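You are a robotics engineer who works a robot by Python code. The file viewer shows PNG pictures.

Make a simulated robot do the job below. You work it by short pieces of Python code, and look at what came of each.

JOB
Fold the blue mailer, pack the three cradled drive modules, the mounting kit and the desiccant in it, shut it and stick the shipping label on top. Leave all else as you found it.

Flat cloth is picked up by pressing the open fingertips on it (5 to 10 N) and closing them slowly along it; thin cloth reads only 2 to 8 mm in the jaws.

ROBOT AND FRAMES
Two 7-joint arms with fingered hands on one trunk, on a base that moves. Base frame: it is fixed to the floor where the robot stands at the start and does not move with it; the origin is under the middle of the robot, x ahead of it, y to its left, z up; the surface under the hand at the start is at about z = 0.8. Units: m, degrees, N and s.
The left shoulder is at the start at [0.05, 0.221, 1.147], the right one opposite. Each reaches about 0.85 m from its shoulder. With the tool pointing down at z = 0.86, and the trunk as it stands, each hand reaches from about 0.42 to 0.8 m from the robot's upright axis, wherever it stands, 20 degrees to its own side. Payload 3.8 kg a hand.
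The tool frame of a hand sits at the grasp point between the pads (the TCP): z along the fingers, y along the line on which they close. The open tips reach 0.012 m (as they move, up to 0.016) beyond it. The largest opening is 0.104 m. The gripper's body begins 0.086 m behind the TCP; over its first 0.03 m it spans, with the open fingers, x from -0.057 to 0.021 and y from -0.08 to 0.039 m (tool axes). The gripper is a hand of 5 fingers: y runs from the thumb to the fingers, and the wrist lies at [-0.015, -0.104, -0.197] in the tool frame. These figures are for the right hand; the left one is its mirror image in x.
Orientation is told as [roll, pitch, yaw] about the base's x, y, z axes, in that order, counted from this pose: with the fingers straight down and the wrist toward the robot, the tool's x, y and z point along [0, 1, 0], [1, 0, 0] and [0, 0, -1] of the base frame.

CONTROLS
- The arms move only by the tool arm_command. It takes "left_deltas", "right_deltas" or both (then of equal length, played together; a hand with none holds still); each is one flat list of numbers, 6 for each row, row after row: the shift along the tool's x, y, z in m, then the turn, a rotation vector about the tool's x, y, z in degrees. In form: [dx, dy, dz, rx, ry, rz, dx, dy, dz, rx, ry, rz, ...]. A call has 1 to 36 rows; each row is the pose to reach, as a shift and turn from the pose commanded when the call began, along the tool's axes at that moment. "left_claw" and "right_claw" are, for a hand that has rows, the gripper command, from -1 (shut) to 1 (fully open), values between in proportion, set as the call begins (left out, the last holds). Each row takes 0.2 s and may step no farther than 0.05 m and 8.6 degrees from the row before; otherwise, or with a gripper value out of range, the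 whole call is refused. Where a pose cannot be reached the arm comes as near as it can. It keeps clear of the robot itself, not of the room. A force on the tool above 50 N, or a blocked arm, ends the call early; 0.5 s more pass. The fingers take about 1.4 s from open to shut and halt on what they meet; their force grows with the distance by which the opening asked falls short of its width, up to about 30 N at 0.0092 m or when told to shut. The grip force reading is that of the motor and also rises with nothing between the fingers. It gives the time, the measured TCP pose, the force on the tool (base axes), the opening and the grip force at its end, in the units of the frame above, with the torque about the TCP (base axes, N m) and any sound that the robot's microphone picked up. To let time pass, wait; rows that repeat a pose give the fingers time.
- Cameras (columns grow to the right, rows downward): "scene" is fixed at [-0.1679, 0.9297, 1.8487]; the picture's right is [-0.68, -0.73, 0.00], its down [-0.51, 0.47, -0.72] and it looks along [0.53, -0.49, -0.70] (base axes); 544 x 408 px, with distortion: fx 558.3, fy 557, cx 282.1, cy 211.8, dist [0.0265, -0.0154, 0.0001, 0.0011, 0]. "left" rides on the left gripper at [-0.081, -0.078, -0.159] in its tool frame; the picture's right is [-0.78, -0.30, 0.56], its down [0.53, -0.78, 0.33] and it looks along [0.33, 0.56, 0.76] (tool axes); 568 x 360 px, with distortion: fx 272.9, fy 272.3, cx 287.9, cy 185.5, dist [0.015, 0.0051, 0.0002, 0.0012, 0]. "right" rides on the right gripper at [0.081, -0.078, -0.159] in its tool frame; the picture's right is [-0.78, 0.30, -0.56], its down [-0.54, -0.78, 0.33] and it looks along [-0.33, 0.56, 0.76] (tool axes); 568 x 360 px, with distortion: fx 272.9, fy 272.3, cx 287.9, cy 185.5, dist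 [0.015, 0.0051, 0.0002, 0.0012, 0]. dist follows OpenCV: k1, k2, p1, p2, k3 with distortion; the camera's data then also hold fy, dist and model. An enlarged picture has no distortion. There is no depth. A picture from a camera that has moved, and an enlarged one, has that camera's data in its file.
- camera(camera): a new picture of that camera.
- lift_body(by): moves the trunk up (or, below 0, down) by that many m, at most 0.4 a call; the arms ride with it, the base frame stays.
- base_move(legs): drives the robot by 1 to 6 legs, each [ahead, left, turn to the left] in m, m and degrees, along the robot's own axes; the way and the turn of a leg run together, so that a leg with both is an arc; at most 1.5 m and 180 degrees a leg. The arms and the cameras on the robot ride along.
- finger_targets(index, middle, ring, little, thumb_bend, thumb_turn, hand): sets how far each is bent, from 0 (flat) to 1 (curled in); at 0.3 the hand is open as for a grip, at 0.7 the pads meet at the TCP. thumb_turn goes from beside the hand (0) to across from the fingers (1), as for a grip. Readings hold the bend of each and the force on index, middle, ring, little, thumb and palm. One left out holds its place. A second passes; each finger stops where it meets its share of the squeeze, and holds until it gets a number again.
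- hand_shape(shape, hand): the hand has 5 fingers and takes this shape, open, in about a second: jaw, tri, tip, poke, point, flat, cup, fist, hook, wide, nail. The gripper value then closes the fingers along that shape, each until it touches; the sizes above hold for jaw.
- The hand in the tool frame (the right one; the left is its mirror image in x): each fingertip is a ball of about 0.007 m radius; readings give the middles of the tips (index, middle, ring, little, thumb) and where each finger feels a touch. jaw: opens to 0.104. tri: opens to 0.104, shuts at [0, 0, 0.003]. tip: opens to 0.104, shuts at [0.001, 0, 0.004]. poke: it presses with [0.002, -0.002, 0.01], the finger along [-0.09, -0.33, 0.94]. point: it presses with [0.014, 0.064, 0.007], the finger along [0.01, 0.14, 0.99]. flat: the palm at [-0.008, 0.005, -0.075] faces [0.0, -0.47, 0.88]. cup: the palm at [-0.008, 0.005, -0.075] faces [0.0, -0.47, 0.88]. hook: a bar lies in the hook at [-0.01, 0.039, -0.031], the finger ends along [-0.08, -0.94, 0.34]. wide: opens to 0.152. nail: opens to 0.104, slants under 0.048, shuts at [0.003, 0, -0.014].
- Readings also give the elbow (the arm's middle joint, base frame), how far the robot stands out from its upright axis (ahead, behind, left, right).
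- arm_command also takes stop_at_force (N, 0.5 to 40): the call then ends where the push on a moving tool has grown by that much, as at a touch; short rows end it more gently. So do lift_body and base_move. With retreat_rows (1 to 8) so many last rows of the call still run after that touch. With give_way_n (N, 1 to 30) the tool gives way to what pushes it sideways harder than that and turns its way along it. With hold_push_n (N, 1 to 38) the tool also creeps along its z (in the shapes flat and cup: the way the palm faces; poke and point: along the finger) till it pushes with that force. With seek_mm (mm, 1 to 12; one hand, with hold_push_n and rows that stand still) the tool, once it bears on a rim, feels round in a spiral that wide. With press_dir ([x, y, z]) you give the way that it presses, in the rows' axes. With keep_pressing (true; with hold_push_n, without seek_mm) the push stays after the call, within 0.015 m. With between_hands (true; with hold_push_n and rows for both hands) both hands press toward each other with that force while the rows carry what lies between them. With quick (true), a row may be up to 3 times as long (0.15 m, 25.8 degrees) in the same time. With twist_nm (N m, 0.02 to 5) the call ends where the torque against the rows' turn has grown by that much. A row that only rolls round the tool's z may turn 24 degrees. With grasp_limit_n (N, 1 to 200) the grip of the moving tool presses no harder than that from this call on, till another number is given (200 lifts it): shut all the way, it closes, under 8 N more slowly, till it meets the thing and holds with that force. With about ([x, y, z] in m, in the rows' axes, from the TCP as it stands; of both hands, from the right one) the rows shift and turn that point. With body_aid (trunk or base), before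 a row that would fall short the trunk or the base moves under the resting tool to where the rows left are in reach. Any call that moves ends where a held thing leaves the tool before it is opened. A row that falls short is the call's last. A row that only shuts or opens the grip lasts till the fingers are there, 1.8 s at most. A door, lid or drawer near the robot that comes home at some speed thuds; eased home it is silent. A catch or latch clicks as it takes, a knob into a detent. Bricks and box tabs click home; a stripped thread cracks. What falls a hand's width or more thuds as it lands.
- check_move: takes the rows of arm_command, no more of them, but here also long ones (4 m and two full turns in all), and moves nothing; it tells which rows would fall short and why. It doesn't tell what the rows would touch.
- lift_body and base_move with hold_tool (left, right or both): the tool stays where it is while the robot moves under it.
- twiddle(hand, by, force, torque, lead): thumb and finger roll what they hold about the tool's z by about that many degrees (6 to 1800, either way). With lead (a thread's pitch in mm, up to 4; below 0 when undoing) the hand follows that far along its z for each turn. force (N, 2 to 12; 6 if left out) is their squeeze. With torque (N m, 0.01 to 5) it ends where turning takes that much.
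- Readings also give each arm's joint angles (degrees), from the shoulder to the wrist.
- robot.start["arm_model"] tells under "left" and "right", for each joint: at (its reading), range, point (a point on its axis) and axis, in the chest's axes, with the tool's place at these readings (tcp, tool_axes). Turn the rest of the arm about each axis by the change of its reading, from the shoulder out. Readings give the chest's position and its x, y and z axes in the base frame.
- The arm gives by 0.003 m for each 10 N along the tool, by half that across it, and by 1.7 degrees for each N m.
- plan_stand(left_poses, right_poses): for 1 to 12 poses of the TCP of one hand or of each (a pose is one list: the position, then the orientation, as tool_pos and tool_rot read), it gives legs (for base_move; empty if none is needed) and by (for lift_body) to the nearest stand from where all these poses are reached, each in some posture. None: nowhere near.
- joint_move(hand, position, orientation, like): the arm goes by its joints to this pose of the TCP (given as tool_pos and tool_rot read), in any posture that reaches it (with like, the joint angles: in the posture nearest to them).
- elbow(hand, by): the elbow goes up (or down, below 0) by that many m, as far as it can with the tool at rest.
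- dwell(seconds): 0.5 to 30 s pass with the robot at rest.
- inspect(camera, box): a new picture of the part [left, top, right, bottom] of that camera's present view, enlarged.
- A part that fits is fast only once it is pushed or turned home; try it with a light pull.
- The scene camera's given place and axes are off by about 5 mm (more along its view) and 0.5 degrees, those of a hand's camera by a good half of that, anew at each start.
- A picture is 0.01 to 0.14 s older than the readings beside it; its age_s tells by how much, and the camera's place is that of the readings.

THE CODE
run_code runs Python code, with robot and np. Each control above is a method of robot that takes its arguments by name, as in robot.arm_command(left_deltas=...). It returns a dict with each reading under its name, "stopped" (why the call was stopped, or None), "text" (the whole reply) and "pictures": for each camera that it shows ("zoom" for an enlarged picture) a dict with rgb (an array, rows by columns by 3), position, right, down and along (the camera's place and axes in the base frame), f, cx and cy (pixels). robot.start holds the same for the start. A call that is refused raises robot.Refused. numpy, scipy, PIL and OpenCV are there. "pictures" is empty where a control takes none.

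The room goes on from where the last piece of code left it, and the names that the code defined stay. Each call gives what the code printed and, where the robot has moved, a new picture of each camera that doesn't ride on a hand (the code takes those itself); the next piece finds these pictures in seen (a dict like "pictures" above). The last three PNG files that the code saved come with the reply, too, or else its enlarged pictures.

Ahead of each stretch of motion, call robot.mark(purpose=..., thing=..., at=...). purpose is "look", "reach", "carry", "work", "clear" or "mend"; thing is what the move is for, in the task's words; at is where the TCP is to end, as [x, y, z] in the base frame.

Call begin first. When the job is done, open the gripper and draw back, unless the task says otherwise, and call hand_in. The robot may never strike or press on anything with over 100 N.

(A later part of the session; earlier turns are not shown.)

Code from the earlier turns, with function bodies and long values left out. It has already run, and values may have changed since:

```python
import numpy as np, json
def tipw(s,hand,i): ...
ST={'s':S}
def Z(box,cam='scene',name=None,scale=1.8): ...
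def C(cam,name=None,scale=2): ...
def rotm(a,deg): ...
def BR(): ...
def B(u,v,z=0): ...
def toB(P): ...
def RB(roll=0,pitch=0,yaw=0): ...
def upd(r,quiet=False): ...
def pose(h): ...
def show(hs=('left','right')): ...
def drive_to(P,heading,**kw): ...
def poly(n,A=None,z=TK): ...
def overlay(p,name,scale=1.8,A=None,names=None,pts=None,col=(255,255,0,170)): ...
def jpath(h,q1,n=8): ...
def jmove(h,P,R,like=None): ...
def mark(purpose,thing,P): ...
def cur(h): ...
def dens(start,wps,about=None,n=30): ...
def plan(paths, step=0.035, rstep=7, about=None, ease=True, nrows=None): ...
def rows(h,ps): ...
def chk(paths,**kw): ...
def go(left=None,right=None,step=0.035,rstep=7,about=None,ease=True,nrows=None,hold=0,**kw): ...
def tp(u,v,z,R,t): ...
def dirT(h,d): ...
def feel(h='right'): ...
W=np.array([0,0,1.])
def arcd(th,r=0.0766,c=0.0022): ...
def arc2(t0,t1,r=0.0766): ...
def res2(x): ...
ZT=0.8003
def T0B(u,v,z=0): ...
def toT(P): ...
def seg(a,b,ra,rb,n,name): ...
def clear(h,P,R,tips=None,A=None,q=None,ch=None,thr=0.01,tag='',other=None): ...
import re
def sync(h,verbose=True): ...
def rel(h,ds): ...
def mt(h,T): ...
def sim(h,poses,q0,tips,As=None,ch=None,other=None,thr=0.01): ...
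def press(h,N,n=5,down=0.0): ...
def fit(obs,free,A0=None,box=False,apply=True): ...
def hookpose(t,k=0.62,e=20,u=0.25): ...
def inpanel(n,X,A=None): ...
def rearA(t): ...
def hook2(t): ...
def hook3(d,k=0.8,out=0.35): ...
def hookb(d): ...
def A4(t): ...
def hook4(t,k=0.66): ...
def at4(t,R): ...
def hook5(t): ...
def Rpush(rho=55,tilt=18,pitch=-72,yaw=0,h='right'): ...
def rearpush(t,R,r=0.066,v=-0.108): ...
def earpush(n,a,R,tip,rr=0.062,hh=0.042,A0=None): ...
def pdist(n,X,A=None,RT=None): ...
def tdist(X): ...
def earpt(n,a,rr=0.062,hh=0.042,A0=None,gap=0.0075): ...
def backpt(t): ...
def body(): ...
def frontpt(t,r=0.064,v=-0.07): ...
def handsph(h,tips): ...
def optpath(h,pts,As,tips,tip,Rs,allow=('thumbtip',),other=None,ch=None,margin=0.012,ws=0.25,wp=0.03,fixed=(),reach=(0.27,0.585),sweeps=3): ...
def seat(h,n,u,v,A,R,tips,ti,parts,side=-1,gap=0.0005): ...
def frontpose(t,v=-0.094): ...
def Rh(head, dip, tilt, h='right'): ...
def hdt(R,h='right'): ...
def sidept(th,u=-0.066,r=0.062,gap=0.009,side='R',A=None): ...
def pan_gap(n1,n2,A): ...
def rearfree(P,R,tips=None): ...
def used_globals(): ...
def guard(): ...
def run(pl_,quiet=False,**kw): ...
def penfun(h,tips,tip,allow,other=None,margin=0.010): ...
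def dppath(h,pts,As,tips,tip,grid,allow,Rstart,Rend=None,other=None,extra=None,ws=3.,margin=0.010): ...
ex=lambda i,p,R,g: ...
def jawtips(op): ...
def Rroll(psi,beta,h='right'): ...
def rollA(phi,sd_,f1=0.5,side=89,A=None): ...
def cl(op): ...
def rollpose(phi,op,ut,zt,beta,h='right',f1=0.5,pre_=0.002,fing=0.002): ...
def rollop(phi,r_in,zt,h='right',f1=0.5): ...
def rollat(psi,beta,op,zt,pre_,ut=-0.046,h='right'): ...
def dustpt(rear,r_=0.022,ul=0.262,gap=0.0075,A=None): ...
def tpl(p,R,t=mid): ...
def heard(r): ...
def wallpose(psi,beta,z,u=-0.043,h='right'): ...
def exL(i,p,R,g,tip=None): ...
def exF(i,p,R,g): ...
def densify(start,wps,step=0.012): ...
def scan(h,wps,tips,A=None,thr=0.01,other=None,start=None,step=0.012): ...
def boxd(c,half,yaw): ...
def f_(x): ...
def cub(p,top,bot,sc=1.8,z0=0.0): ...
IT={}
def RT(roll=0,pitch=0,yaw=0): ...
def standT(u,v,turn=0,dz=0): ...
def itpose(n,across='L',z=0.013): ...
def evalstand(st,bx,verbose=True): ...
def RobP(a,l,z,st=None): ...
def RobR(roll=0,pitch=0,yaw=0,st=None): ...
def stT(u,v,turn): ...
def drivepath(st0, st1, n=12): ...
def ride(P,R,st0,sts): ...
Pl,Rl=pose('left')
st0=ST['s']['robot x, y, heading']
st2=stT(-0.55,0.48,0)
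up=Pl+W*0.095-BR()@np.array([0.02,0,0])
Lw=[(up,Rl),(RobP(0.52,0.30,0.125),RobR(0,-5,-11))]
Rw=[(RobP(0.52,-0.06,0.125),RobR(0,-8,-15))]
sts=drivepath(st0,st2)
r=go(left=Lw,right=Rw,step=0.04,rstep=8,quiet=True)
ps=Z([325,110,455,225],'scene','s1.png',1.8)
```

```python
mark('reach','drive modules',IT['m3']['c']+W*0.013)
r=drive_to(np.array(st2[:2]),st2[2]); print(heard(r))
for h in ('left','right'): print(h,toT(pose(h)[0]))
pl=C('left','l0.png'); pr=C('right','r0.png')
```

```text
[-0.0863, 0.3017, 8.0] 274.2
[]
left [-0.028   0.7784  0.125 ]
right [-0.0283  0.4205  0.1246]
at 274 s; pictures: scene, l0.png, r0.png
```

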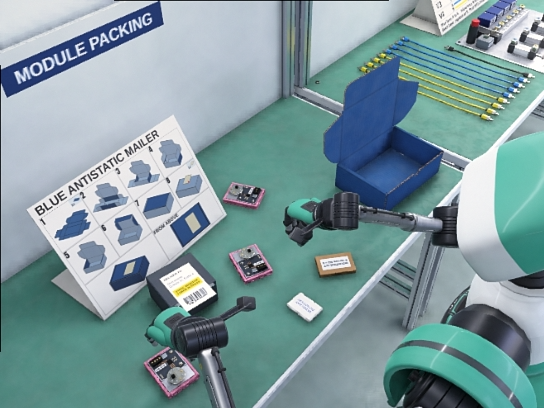

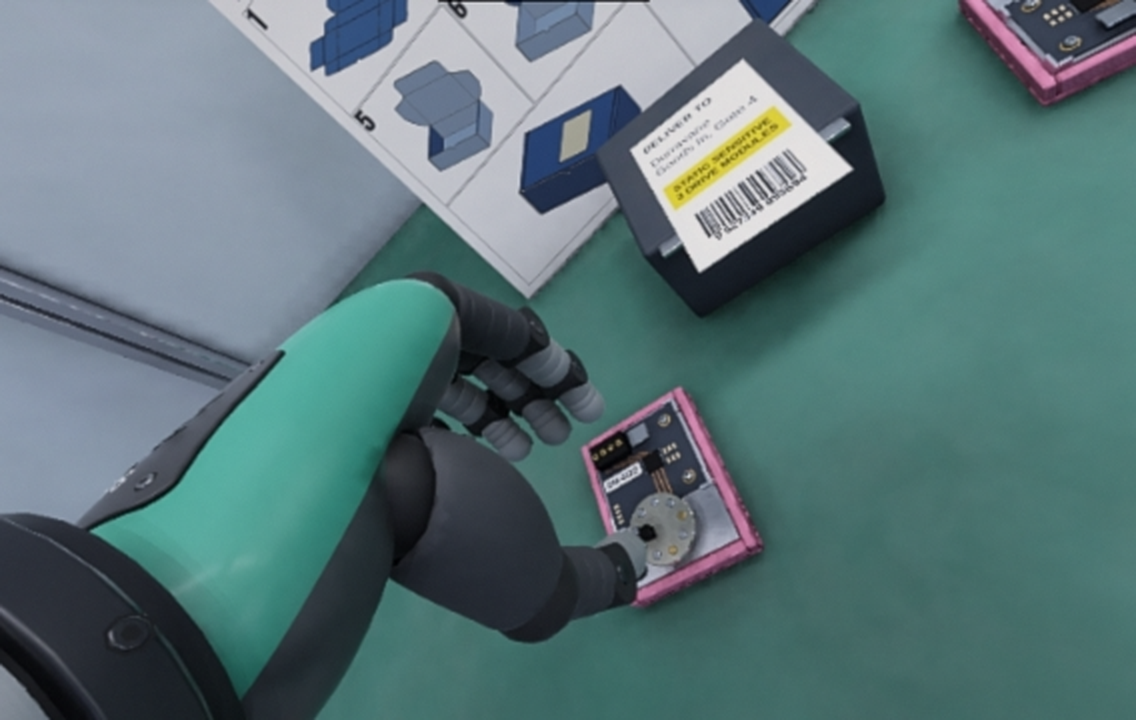

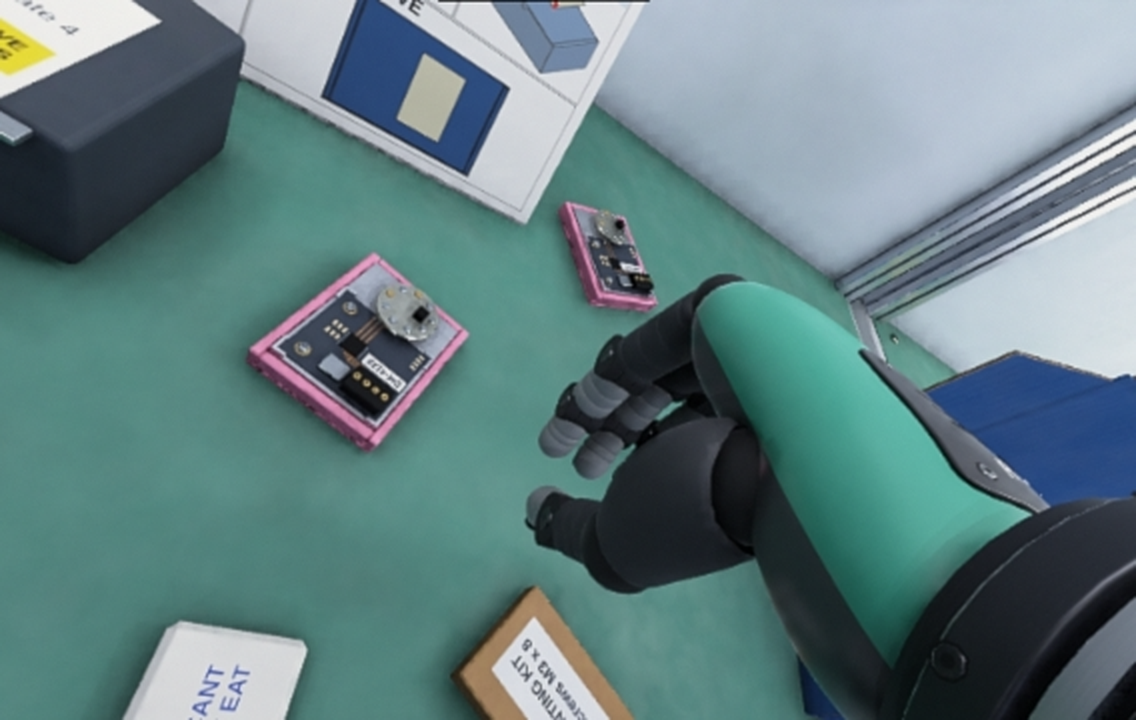

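```python
def itcorners(n,z=None):
    it=IT[n]; Rz=rotm([0,0,1],it['yaw']); z=it['H'] if z is None else z
    return [it['c']+Rz@[a*it['L']/2,b*it['W']/2,z] for a,b in ((-1,-1),(1,-1),(1,1),(-1,1))]
plab=Z([285,0,455,165],'left','lab_l.png',1.8)
a=Z([270,180,400,315],'left'); overlay(a,'m3o.png',1.8,names=[],pts=itcorners('m3')+itcorners('m3',0))
b=Z([110,110,250,240],'right'); overlay(b,'m2o.png',1.8,names=[],pts=itcorners('m2')+itcorners('m2',0))
pm3=a; pm2=b
```

```text
at 274 s; pictures: lab_l.png, m3o.png, m2o.png
```

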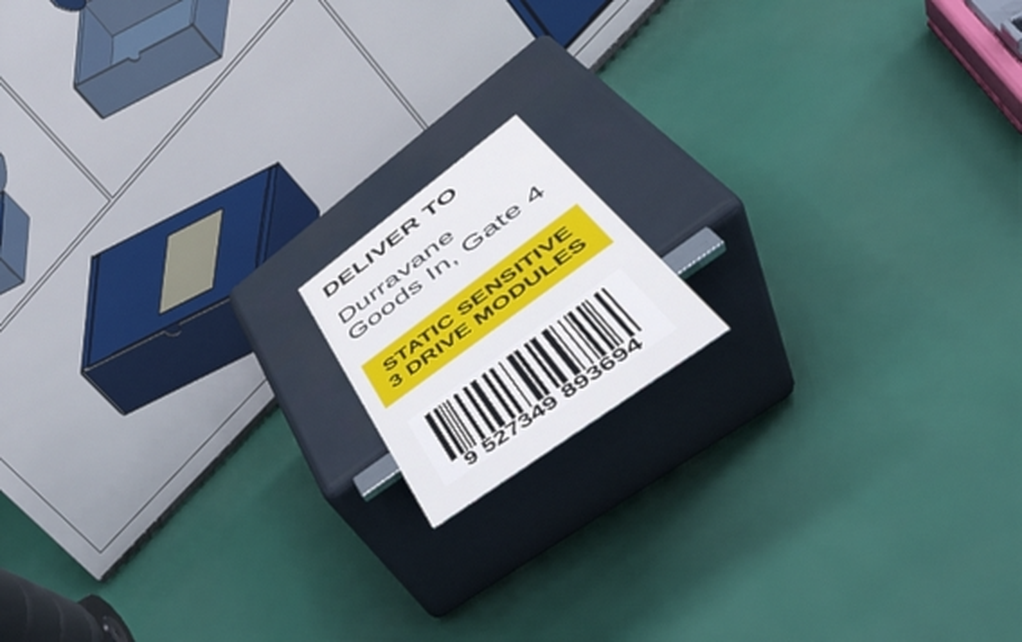

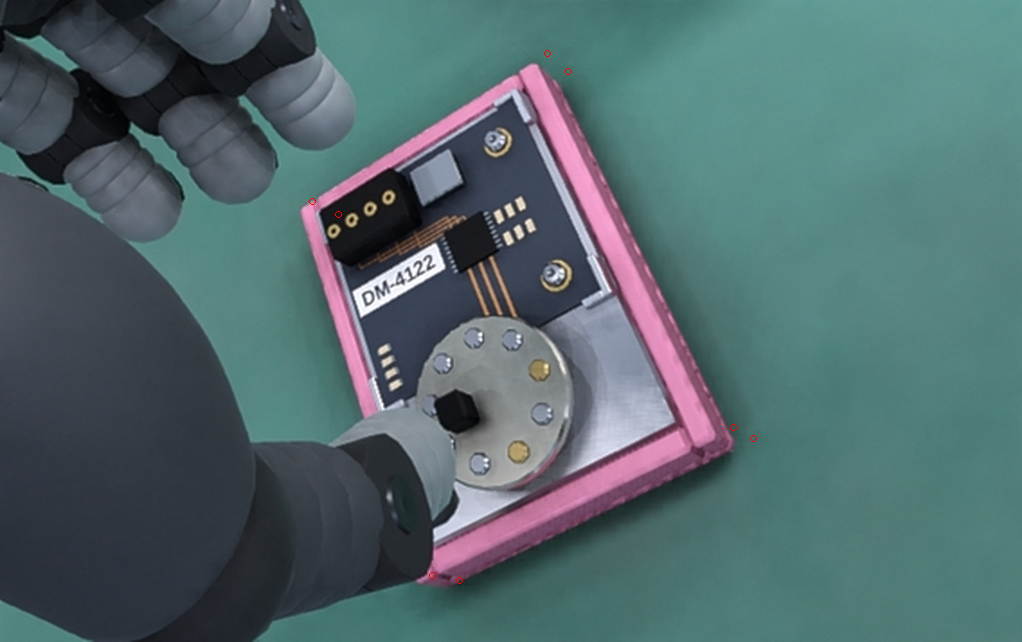

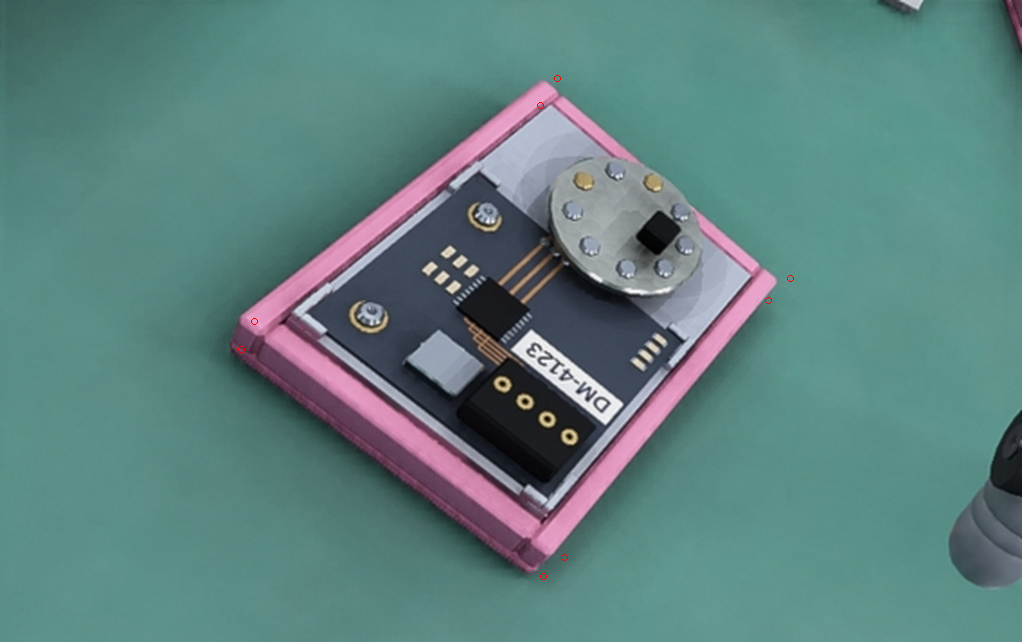

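```python
for h in ('left','right'):
    r=upd(robot.hand_shape(shape='wide',hand=h),True); print(heard(r),r[h+'_opening'],r[h+'_fingertips'],r[h+'_bend'],r['clock'])
WIDE=np.array(r['right_fingertips'])
```

```text
[] 0.1484 [[-0.0061, 0.0802, -0.0146], [0.0109, 0.0814, -0.0116], [0.0272, 0.0802, -0.0136], [0.0458, 0.0738, -0.0325], [0.0005, -0.0822, -0.0131]] [0.15, 0.17, 0.16, 0.05, 0.0, 1.0] 275.1
[] 0.1481 [[0.0059, 0.081, -0.0126], [-0.0106, 0.0818, -0.012], [-0.0282, 0.0795, -0.0151], [-0.0455, 0.0711, -0.03], [-0.0012, -0.0816, -0.013]] [0.16, 0.16, 0.15, 0.08, 0.0, 1.0] 276.0
at 276 s; pictures: scene
```

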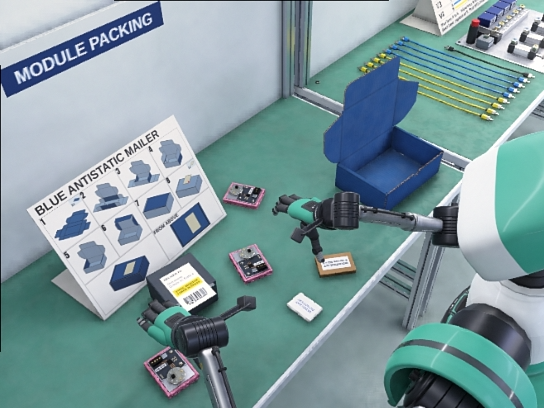

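```python
def clw(op): return float(np.clip(op/0.076-1,-1,1))
sync('left',False); sync('right',False)
P3,R3=itpose('m3'); P2,R2=itpose('m2')
Lw=[(P3+W*0.03,R3)]; Rw=[(P2+W*0.06-R2[:,1]*0.02,R2),(P2+W*0.03,R2)]
T118=jawtips(0.104)+np.array([[0,0.007,-0.004]]*4+[[0,-0.007,-0.004]])
scan('left',Lw,T118,thr=0.03); scan('right',Rw,T118,thr=0.03)
mark('reach','drive modules',P3)
r=go(left=Lw,right=Rw,left_claw=clw(0.12),right_claw=clw(0.12),step=0.03,quiet=True); print(heard(r))
for h in ('left','right'): print(h,toT(pose(h)[0]),r[h+'_opening'],r[h+'_fingertips'],np.round(r[h+'_joint angles']))
def tippts(h): return [tipw(ST['s'],h,i) for i in range(5)]
a=Z([200,100,420,340],'left'); overlay(a,'m3o.png',1.8,names=[],pts=itcorners('m3')+tippts('left'))
b=Z([150,100,370,340],'right'); overlay(b,'m2o.png',1.8,names=[],pts=itcorners('m2')+tippts('right'))
```

```text
scan left 8 {'m3': 'thumbtip 2 @7'}
  scan right 11 {'m2': 'middletip -0 @10'}
[]
left [0.0111 0.7857 0.0427] 0.1213 [[-0.0063, 0.0665, -0.0023], [0.0109, 0.0667, -0.0008], [0.0269, 0.0675, -0.0041], [0.0429, 0.0631, -0.0232], [0.0002, -0.0685, -0.0029]] [ 30.  51. -20. 102.  48. -67.  12.]
right [0.0718 0.466  0.0438] 0.1186 [[0.0057, 0.0573, 0.0005], [-0.0107, 0.062, 0.0014], [-0.0269, 0.0683, -0.0031], [-0.0424, 0.0652, -0.0245], [0.0, -0.0553, 0.0008]] [ 57.   1. -47.  73.   1. -92.  64.]
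at 278 s; pictures: scene, m3o.png, m2o.png
```

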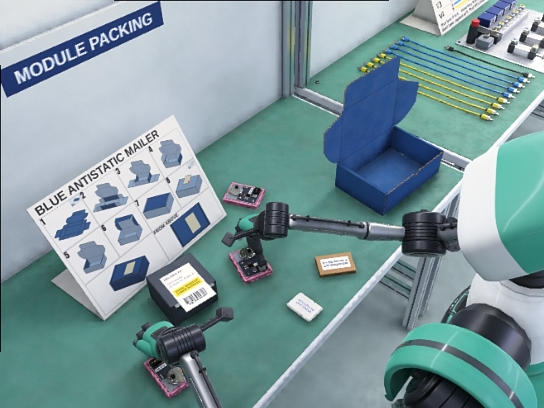

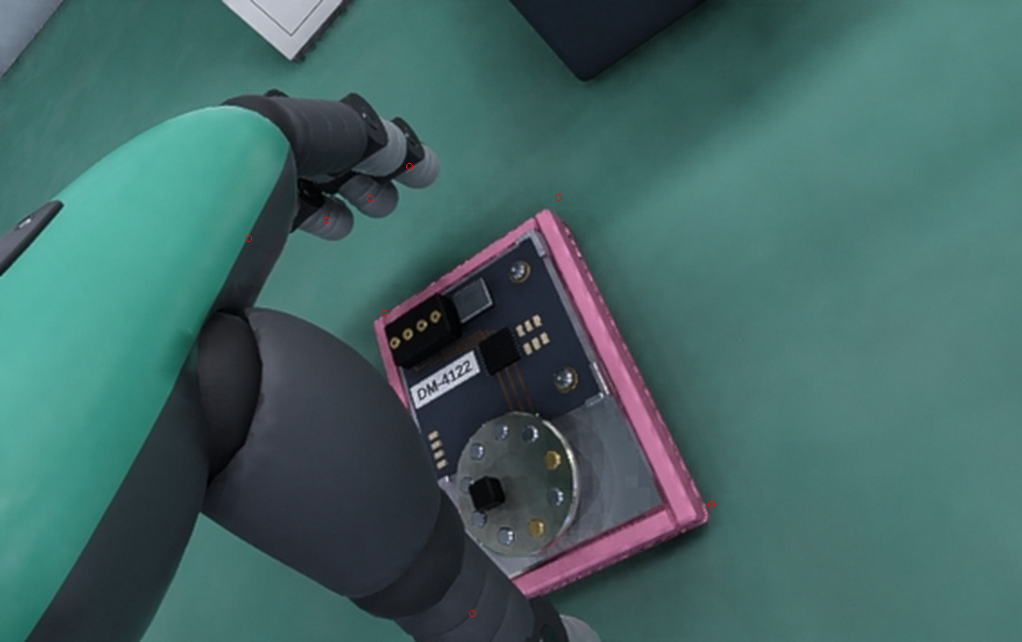

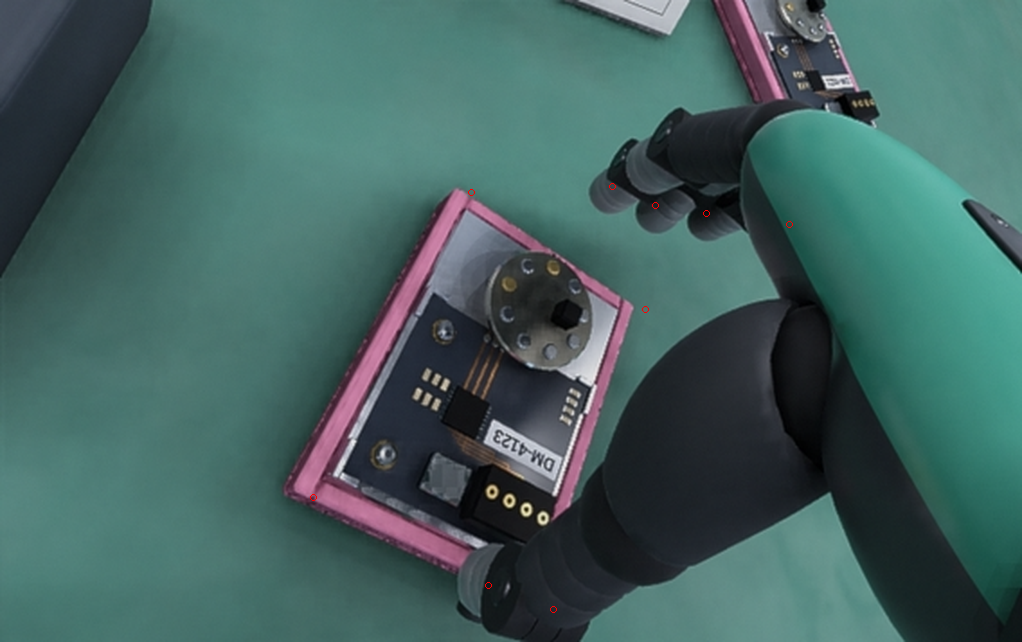

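```python
t=robot.check_move(right_deltas=[0,0,0,0,0,0])['text']; print(t)
m_=re.search(r'right fingertips at the last pose.*?: (\[\[.*?\]\])',t); T=np.array(json.loads(m_.group(1))); P,R=pose('right'); print((T-P)@R)
r=ST['s']; print(r['right_bend'],r['left_bend'],r['right_finger forces'],r['right_touch'],r['right_contact_force'],r['right_grip_force'])
ps=Z([215,195,300,290],'scene'); overlay(ps,'s1o.png',1.8,names=[],pts=itcorners('m2')+tippts('right'))
```

```text
every row is in reach
right fingertips at the last pose, as now bent (base frame): [[0.582, 0.363, 0.842], [0.581, 0.345, 0.842], [0.583, 0.328, 0.847], [0.575, 0.314, 0.867], [0.472, 0.388, 0.842]]
[[ 0.0056  0.057   0.0021]
 [-0.0119  0.061   0.0021]
 [-0.0278  0.0675 -0.0028]
 [-0.0435  0.0636 -0.0227]
 [-0.0002 -0.0556  0.0021]]
Traceback (most recent call last):
  File "code187", line 3, in <module>
    r=ST['s']; print(r['right_bend'],r['left_bend'],r['right_finger forces'],r['right_touch'],r['right_contact_force'],r['right_grip_force'])
                                                                             ~^^^^^^^^^^^^^^^
KeyError: 'right_touch'
at 278 s; pictures: scene
```

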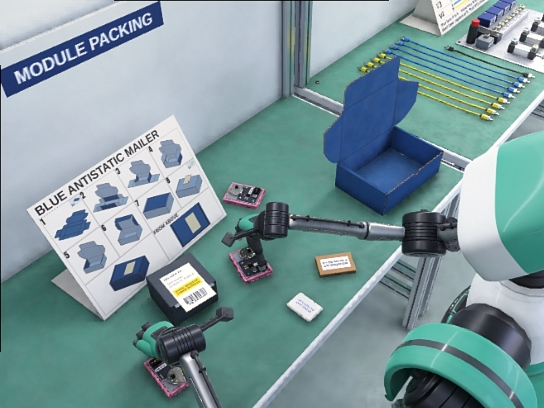

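```python
r=ST['s']; print(r['text'])
ps=Z([215,195,300,290],'scene'); overlay(ps,'s1o.png',1.8,names=[],pts=itcorners('m2')+tippts('right'))
```

```text
clock: 277.7
left_tool_pos: [0.42, 0.6809, 0.843]
left_tool_rot: [-0.2, 0.0, -3.2]
left_contact_force: [-0.9, -0.1, -0.6]
left_ft_torque: [0.01, 0.01, -0.01]
left_opening: 0.1213
left_grip_force: 0.0
left_shape: wide
left_bend: [0.26, 0.26, 0.25, 0.21, 0.02, 0.98]
left_finger forces: [0.0, 0.0, 0.0, 0.0, 0.0, 0.1]
left_fingertips: [[-0.0063, 0.0665, -0.0023], [0.0109, 0.0667, -0.0008], [0.0269, 0.0675, -0.0041], [0.0429, 0.0631, -0.0232], [0.0002, -0.0685, -0.0029]]
left_joint angles: [30.1, 50.8, -19.5, 101.9, 48.5, -67.1, 11.7]
left_elbow: [-0.0039, 0.7583, 0.9805]
right_tool_pos: [0.5256, 0.3731, 0.8441]
right_tool_rot: [-0.2, 0.0, -15.8]
right_contact_force: [0.1, 0.6, -0.1]
right_ft_torque: [0.03, -0.02, 0.04]
right_opening: 0.1186
right_grip_force: 0.0
right_shape: wide
right_bend: [0.33, 0.29, 0.25, 0.2, 0.2, 0.99]
right_finger forces: [0.1, 0.0, 0.0, 0.1, 0.1, 0.0]
right_fingertips: [[0.0057, 0.0573, 0.0005], [-0.0107, 0.062, 0.0014], [-0.0269, 0.0683, -0.0031], [-0.0424, 0.0652, -0.0245], [0.0, -0.0553, 0.0008]]
right_joint angles: [56.9, 1.0, -47.0, 72.7, 1.3, -91.9, 64.2]
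right_elbow: [0.2192, 0.1378, 0.9714]
left joints allow a turn about the tool's z of: [130.0, -190.0]
right joints allow a turn about the tool's z of: [50.0, -120.0]
trunk travel left (down, up): [-0.226, 0.231]
robot x, y, heading: [-0.0863, 0.3014, 8.0]
stands out: [0.691, 0.387, 0.519, 0.308]
chest position: [-0.0785, 0.3027, 1.1534]
chest axes: [[0.981, 0.1343, -0.14], [-0.1357, 0.9908, -0.0001], [0.1387, 0.0191, 0.9902]]
at 278 s; pictures: s1o.png
```

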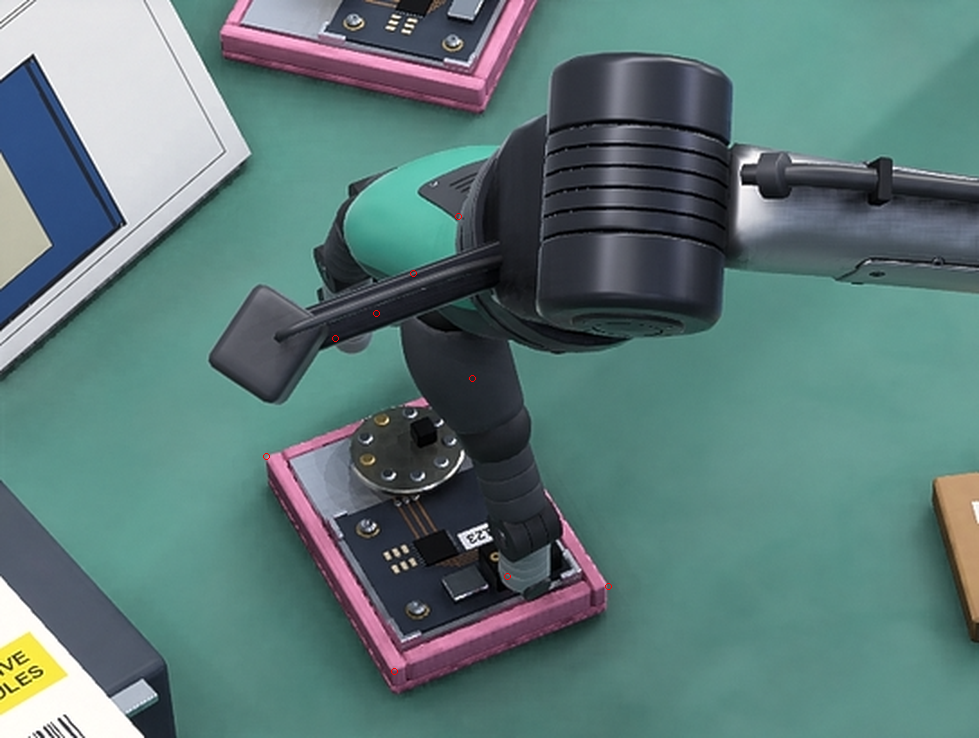

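```python
OFF=np.array([-0.0012,0.0045,0])
sync('left',False); sync('right',False)
r=go(left=[(P3+OFF+W*0.017,R3)],right=[(P2+OFF+W*0.017,R2)],right_claw=clw(0.126),nrows=3,quiet=True); print(heard(r))
for h in ('left','right'): print(h,toT(pose(h)[0]),r[h+'_opening'],r[h+'_fingertips'],r[h+'_bend'])
a=Z([200,100,420,360],'left'); overlay(a,'m3o.png',1.8,names=[],pts=[x+OFF for x in itcorners('m3')]+tippts('left'))
b=Z([150,100,370,360],'right'); overlay(b,'m2o.png',1.8,names=[],pts=[x+OFF for x in itcorners('m2')]+tippts('right'))
```

```text
[]
left [0.01   0.7908 0.0296] 0.1212 [[-0.0063, 0.0665, -0.0023], [0.0109, 0.0667, -0.0008], [0.0269, 0.0675, -0.0041], [0.0427, 0.0651, -0.025], [0.0002, -0.0685, -0.0029]] [0.26, 0.26, 0.25, 0.2, 0.02, 0.98]
right [0.0707 0.47   0.0304] 0.1266 [[0.0062, 0.0701, -0.0042], [-0.0115, 0.0701, -0.0035], [-0.0268, 0.0715, -0.0057], [-0.0431, 0.0655, -0.026], [0.0005, -0.07, -0.005]] [0.24, 0.24, 0.23, 0.17, 0.0, 1.0]
at 279 s; pictures: scene, m3o.png, m2o.png
```

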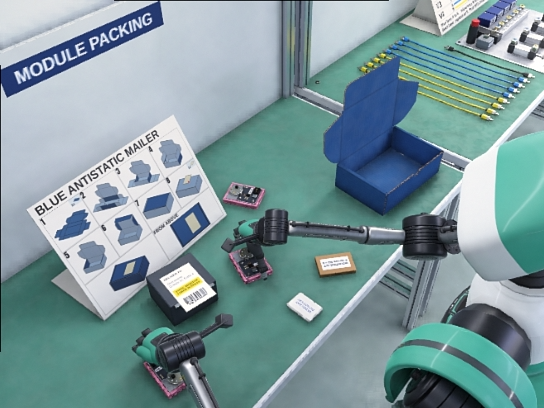

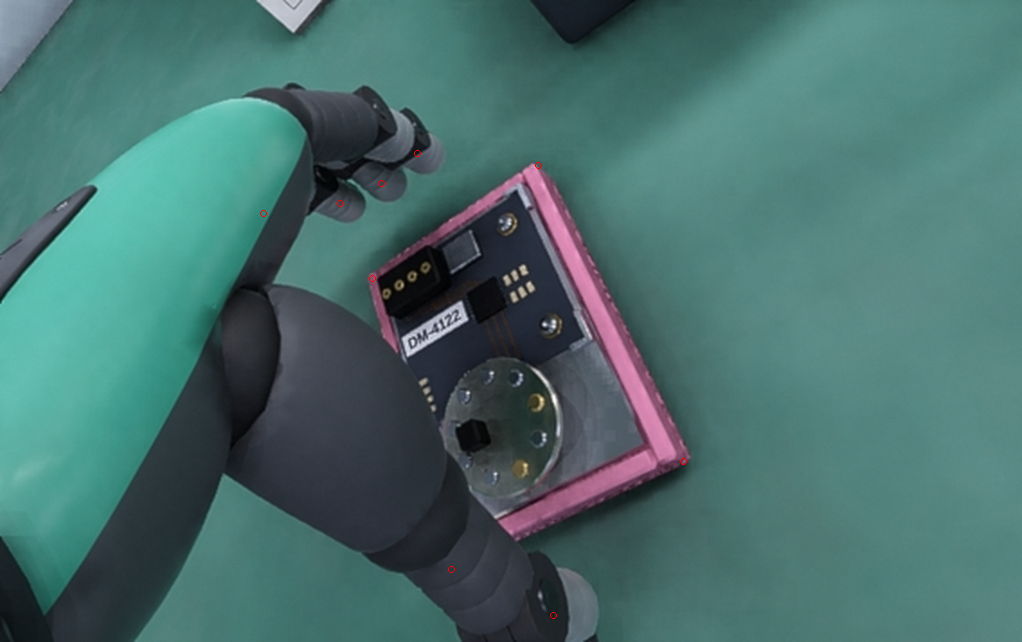

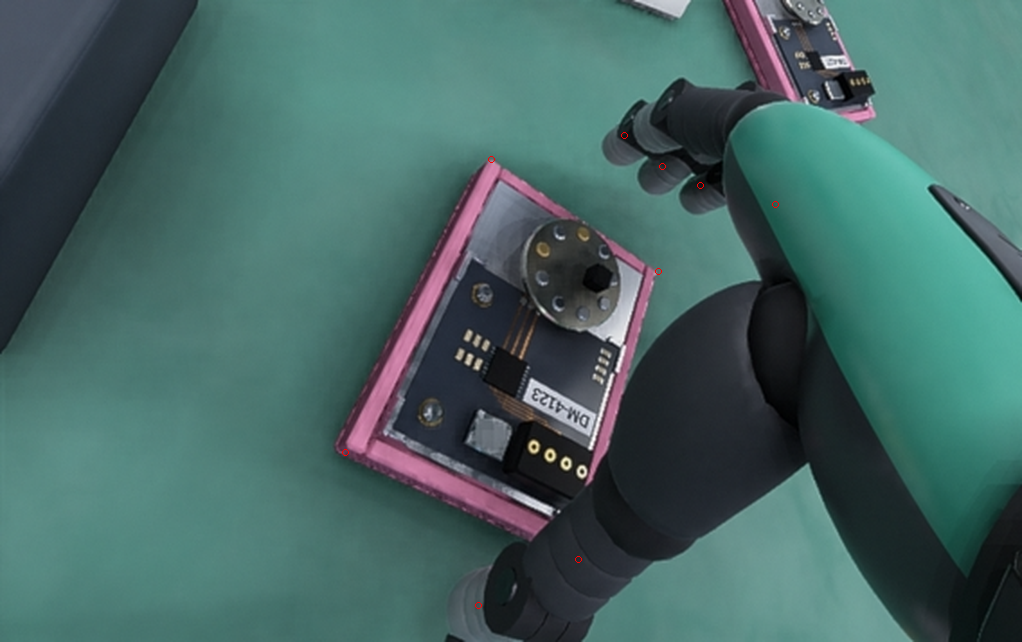

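```python
def pitchT(R,deg): return rotm(R[:,0],deg)@R   # + tilts fingers backward
for s in (0.8,-0.8): print(s,(pitchT(R3,s)@np.array([0,-0.056,0]))[2])
sg=0.8 if (pitchT(R3,0.8)@np.array([0,-0.056,0]))[2]<0 else -0.8
R3g=pitchT(R3,sg); R2g=pitchT(R2,sg)
sync('left',False); sync('right',False)
G3=IT['m3']['c']+OFF+W*0.0112; G2=IT['m2']['c']+OFF+W*0.0112
r=go(left=[(G3,R3g)],right=[(G2,R2g)],nrows=3,quiet=True); print(heard(r))
for h in ('left','right'): print(h,toT(pose(h)[0]),r[h+'_contact_force'])
sync('left',False); sync('right',False)
r=go(left=[(G3,R3g)],right=[(G2,R2g)],nrows=4,left_claw=clw(0.086),right_claw=clw(0.086),grasp_limit_n=14,quiet=True); print(heard(r))
for h in ('left','right'): print(h,toT(pose(h)[0]),r[h+'_contact_force'],r[h+'_opening'],r[h+'_grip_force'],r[h+'_finger forces'],r[h+'_fingertips'],r.get(h+'_touch'))
a=Z([200,100,420,360],'left','m3o.png'); b=Z([150,100,370,360],'right','m2o.png')
```

```text
0.8 0.0007818820989921356
-0.8 -0.0007818820989921356
[]
left [0.0094 0.7898 0.01  ] [-0.9, -0.1, 0.1]
right [0.0704 0.4715 0.0102] [0.0, -0.4, 0.6]
[]
left [0.0096 0.7894 0.0123] [-1.1, 0.3, 1.3] 0.0965 13.8 [7.4, 3.3, 2.4, 0.1, 13.6, 0.0] [[-0.0055, 0.0565, 0.0035], [0.0114, 0.0543, 0.0041], [0.0278, 0.0552, 0.0003], [0.0432, 0.0509, -0.0163], [-0.0015, -0.0546, 0.0035]] [[-0.0068, 0.05, -0.0011], [0.012, 0.0502, 0.0042], [0.0282, 0.0498, 0.0002], None, [-0.0011, -0.0476, -0.0012]]
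right [0.0701 0.4713 0.0131] [-0.3, 0.5, 1.6] 0.0976 14.4 [8.1, 2.0, 2.5, 0.0, 12.8, 0.1] [[0.0062, 0.056, 0.0037], [-0.011, 0.0549, 0.0051], [-0.0279, 0.0537, -0.0007], [-0.0425, 0.0521, -0.0171], [0.0, -0.055, 0.0021]] [[0.0064, 0.049, 0.0], [-0.0114, 0.0485, 0.0045], [-0.0268, 0.0493, -0.0005], None, [0.0012, -0.0489, -0.0014]]
at 281 s; pictures: scene, m3o.png, m2o.png
```

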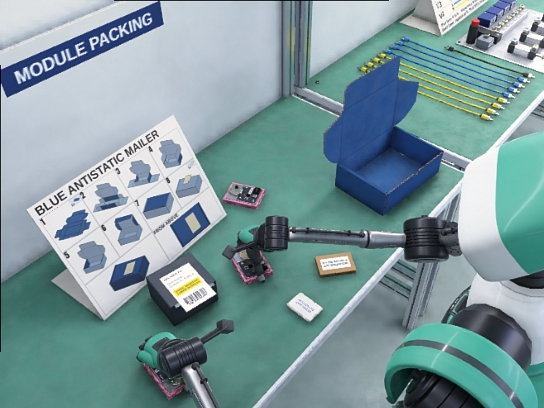

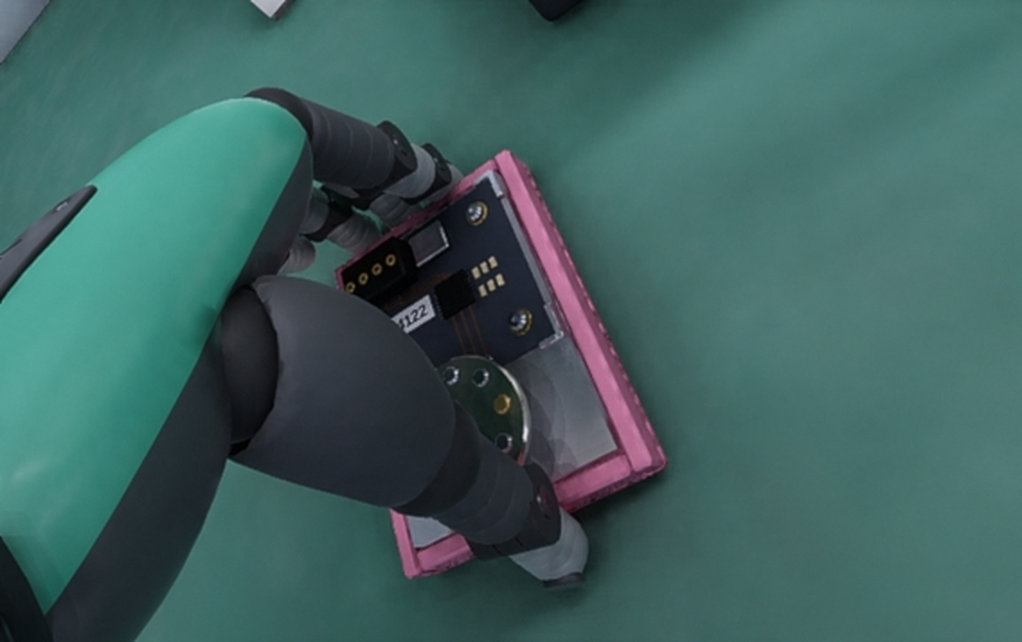

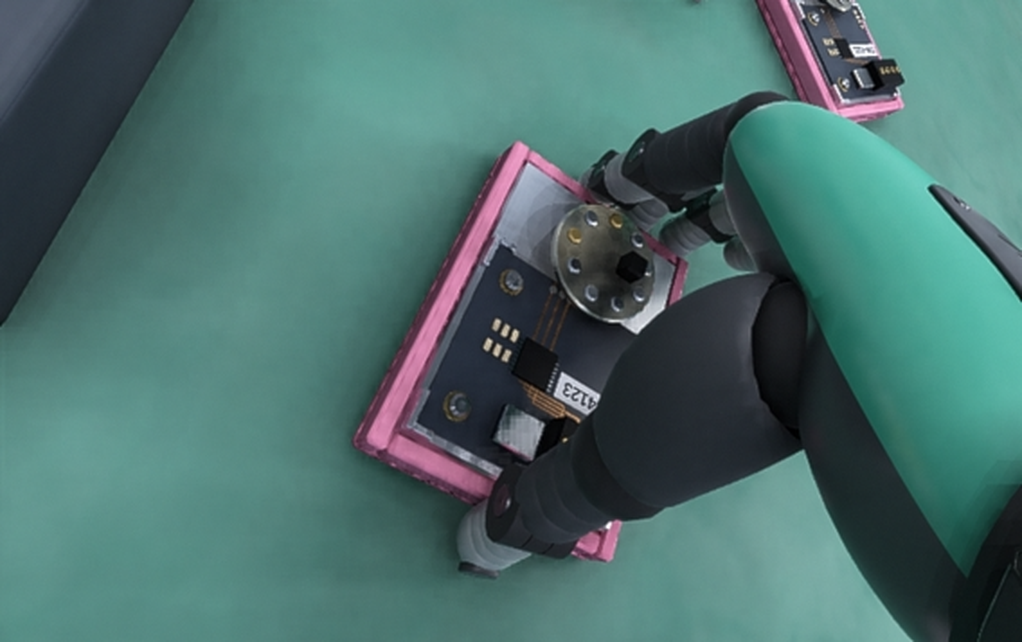

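```python
st0=ST['s']['robot x, y, heading']; st1=stT(-0.51,0.05,-10)
GRIPT=np.array(ST['s']['right_fingertips'])
def back(P,R,stA,stB): return ride(P,R,stA,[stB])[0]
RgB=pitchT(RB(0,0,0),sg)
endR=(B(-0.012,0.074,0.118),RgB)
carR=back(*endR,st1,st0)
carL=(RobP(0.49,0.365,0.118),pitchT(RobR(0,0,-3),sg))
Pl,Rl=pose('left'); Pr,Rr=pose('right')
Lw=[(Pl+W*0.03,Rl),carL]; Rw=[(Pr+W*0.03,Rr),carR]
print(toT(carR[0]),toT(carL[0]))
sim('left',Lw,ST['s']['left_joint angles'],GRIPT); sim('right',Rw,ST['s']['right_joint angles'],GRIPT)
scan('left',Lw,GRIPT,thr=0.03); scan('right',Rw,GRIPT,thr=0.04,other=('left',*carL,None))
sts=drivepath(st0,st1); print(np.round([toT(np.r_[s[:2],ZT])[:2] for s in sts],3)[::2])
scan('left',ride(*carL,st0,sts),GRIPT,thr=0.05,start=carL); scan('right',ride(*carR,st0,sts),GRIPT,thr=0.05,start=carR)
sync('left',False); sync('right',False); chk({'left':Lw,'right':Rw});
```

```text
[-0.0705  0.5698  0.118 ] [-0.0529  0.8455  0.118 ]
    0 q[ 29  52 -19 102  49 -66  12] e0.000/0 w[-0.17  0.83  0.24] left 
    1 q[  9  70   3 117  59 -68  23] e0.000/0 w[-0.24  0.86  0.31] left 
    0 q[ 57   1 -49  73   2 -92  66] e0.000/0 w[-0.07  0.51  0.24] right 
    1 q[  54    1  -56  103    9 -105   56] e0.000/0 w[-0.22  0.55  0.31] right 
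  scan left 11 {'TABLE': 'middletip 13 @0', 'm3': 'thumbdist -8 @0'}
  scan right 18 {'TABLE': 'middletip 13 @0', 'm2': 'indexdist -8 @0', 'disp': 'indextip 19 @11'}
[[-0.538  0.446]
 [-0.529  0.375]
 [-0.521  0.303]
 [-0.515  0.231]
 [-0.512  0.159]
 [-0.51   0.087]]
  scan left 41 {'disp': 'middletip 27 @12'}
  scan right 41 {'dustL': 'middle 32 @35', 'sideL': 'middletip 27 @34', 'spL': 'middletip 26 @34', 'erL': 'middletip 32 @34', 'inL': 'middletip 27 @35', 'front': 'thumbtip 31 @35', 'lid': 'middle 25 @39', 'efL': 'thumbtip 33 @35', 'rear': 'middletip 48 @39'}
CHECK 8 every row is in reach
left fingertips at the last pose, as now bent (base frame): [[0.404, 0.73, 0.915], [0.402, 0.747, 0.915], [0.4, 0.764, 0.919], [0.395, 0.778, 0.935], [0.293, 0.725, 0.914]]
right fingertips at the last pose, as now bent (base frame): [[0.424, 0.473, 0.914], [0.426, 0.456, 0.913], [0.428, 0.44, 0.918], [0.429, 0.424, 0.935], [0.316, 0.446, 0.913]]
at 281 s; pictures: scene
```

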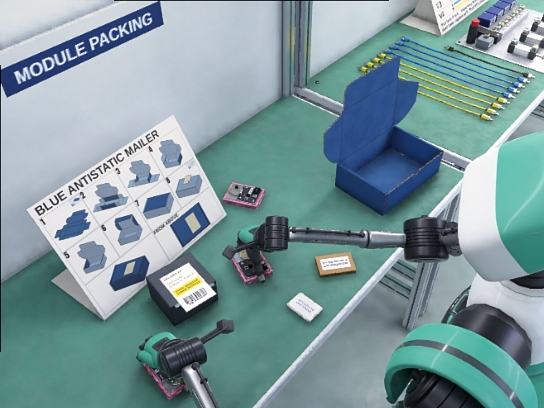

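```python
Rw=[(Pr+W*0.03,Rr),(T0B(0.0,0.49,0.10),pitchT(RT(0,0,-10),sg)),carR]
Lw=[(Pl+W*0.03,Rl),(T0B(-0.02,0.815,0.09),Rl),carL]
mark('carry','drive modules',B(0,0.074,0.016))
r=go(left=Lw,right=Rw,step=0.025,rstep=6,hold=2,quiet=True); print(heard(r))
for h in ('left','right'): print(h,toT(pose(h)[0]),r[h+'_contact_force'],r[h+'_opening'],r[h+'_finger forces'],np.round(r[h+'_joint angles']))
a=Z([200,100,420,360],'left','m3o.png'); b=Z([150,100,370,360],'right','m2o.png')
plab2=C('right','r0.png')
```

```text
[]
left [-0.0523  0.8441  0.1186] [-0.2, -0.6, -2.3] 0.097 [7.6, 3.1, 2.4, 0.0, 12.8, 0.1] [ 10.  67.   4. 117.  58. -70.  22.]
right [-0.0717  0.5707  0.1157] [-0.3, -0.8, -1.1] 0.095 [7.4, 2.5, 2.8, 0.0, 12.8, 0.0] [  63.    6.  -65.  103.   19. -102.   66.]
at 284 s; pictures: scene, m3o.png, m2o.png, r0.png
```

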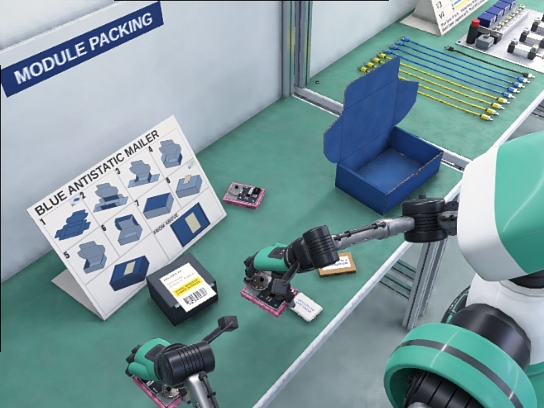

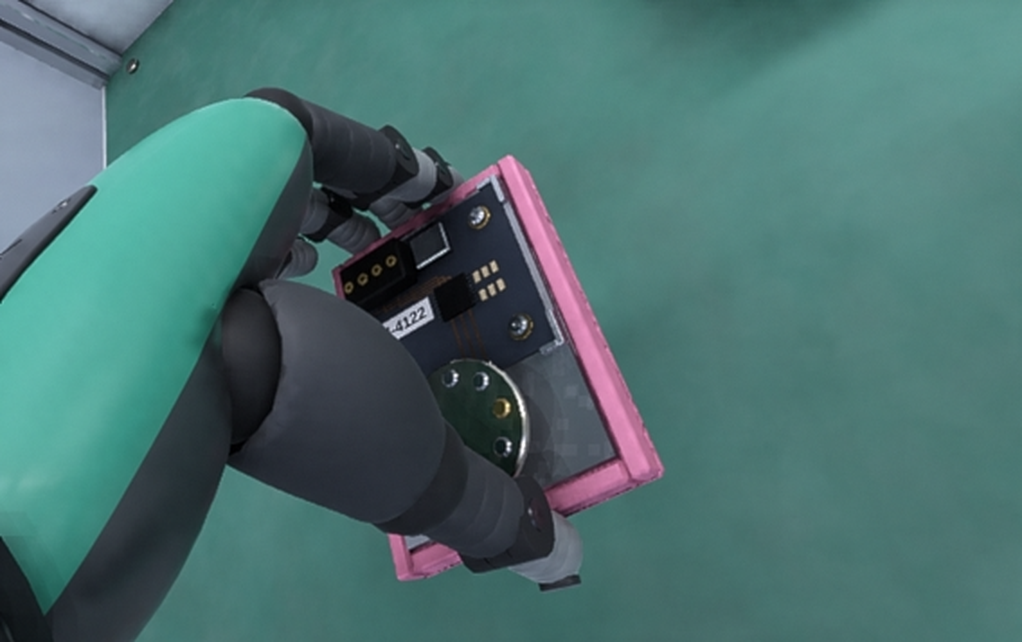

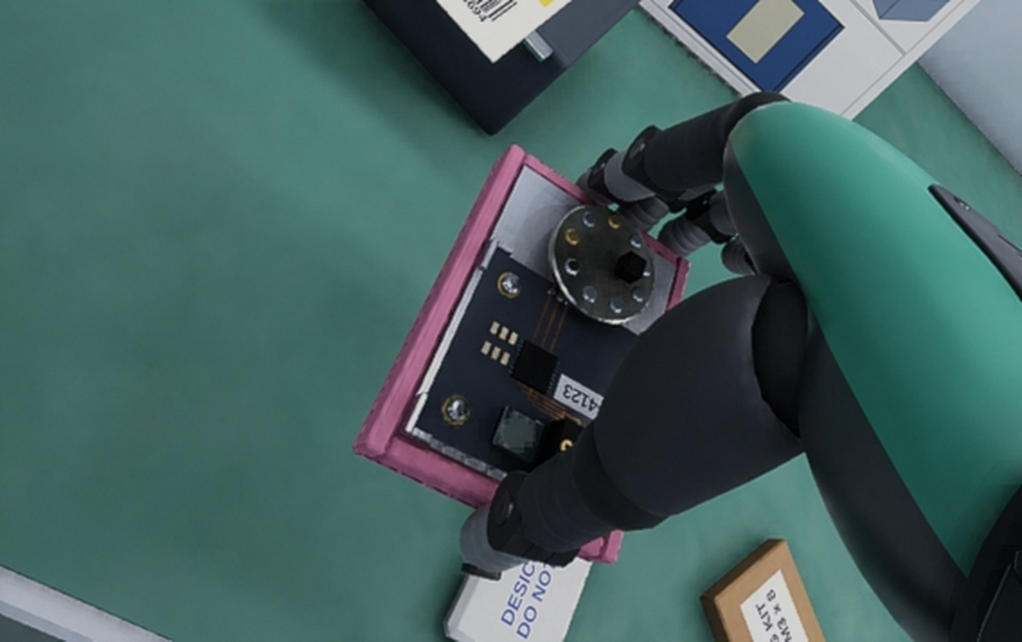

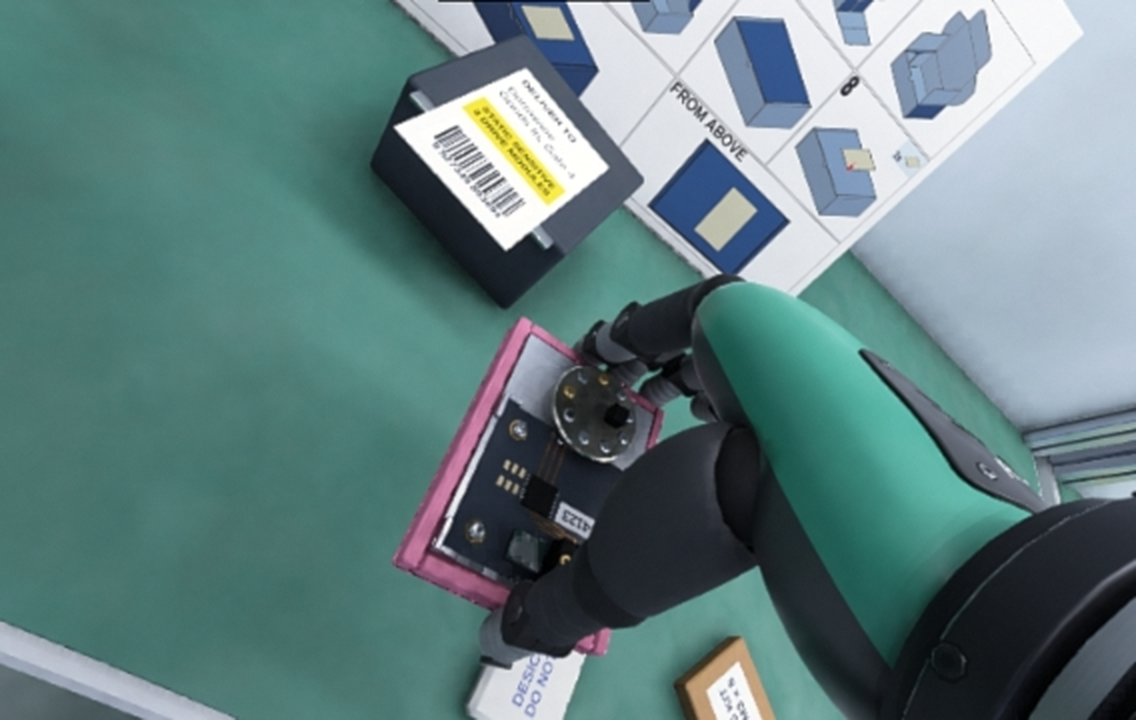

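```python
plab2=Z([180,15,330,155],'right','lab_r.png',1.8)
c1=Z([310,0,480,145],'right','card1.png',1.8)
c2=Z([75,195,225,295],'scene','card2.png',1.8)
```

```text
at 284 s; pictures: lab_r.png, card1.png, card2.png
```

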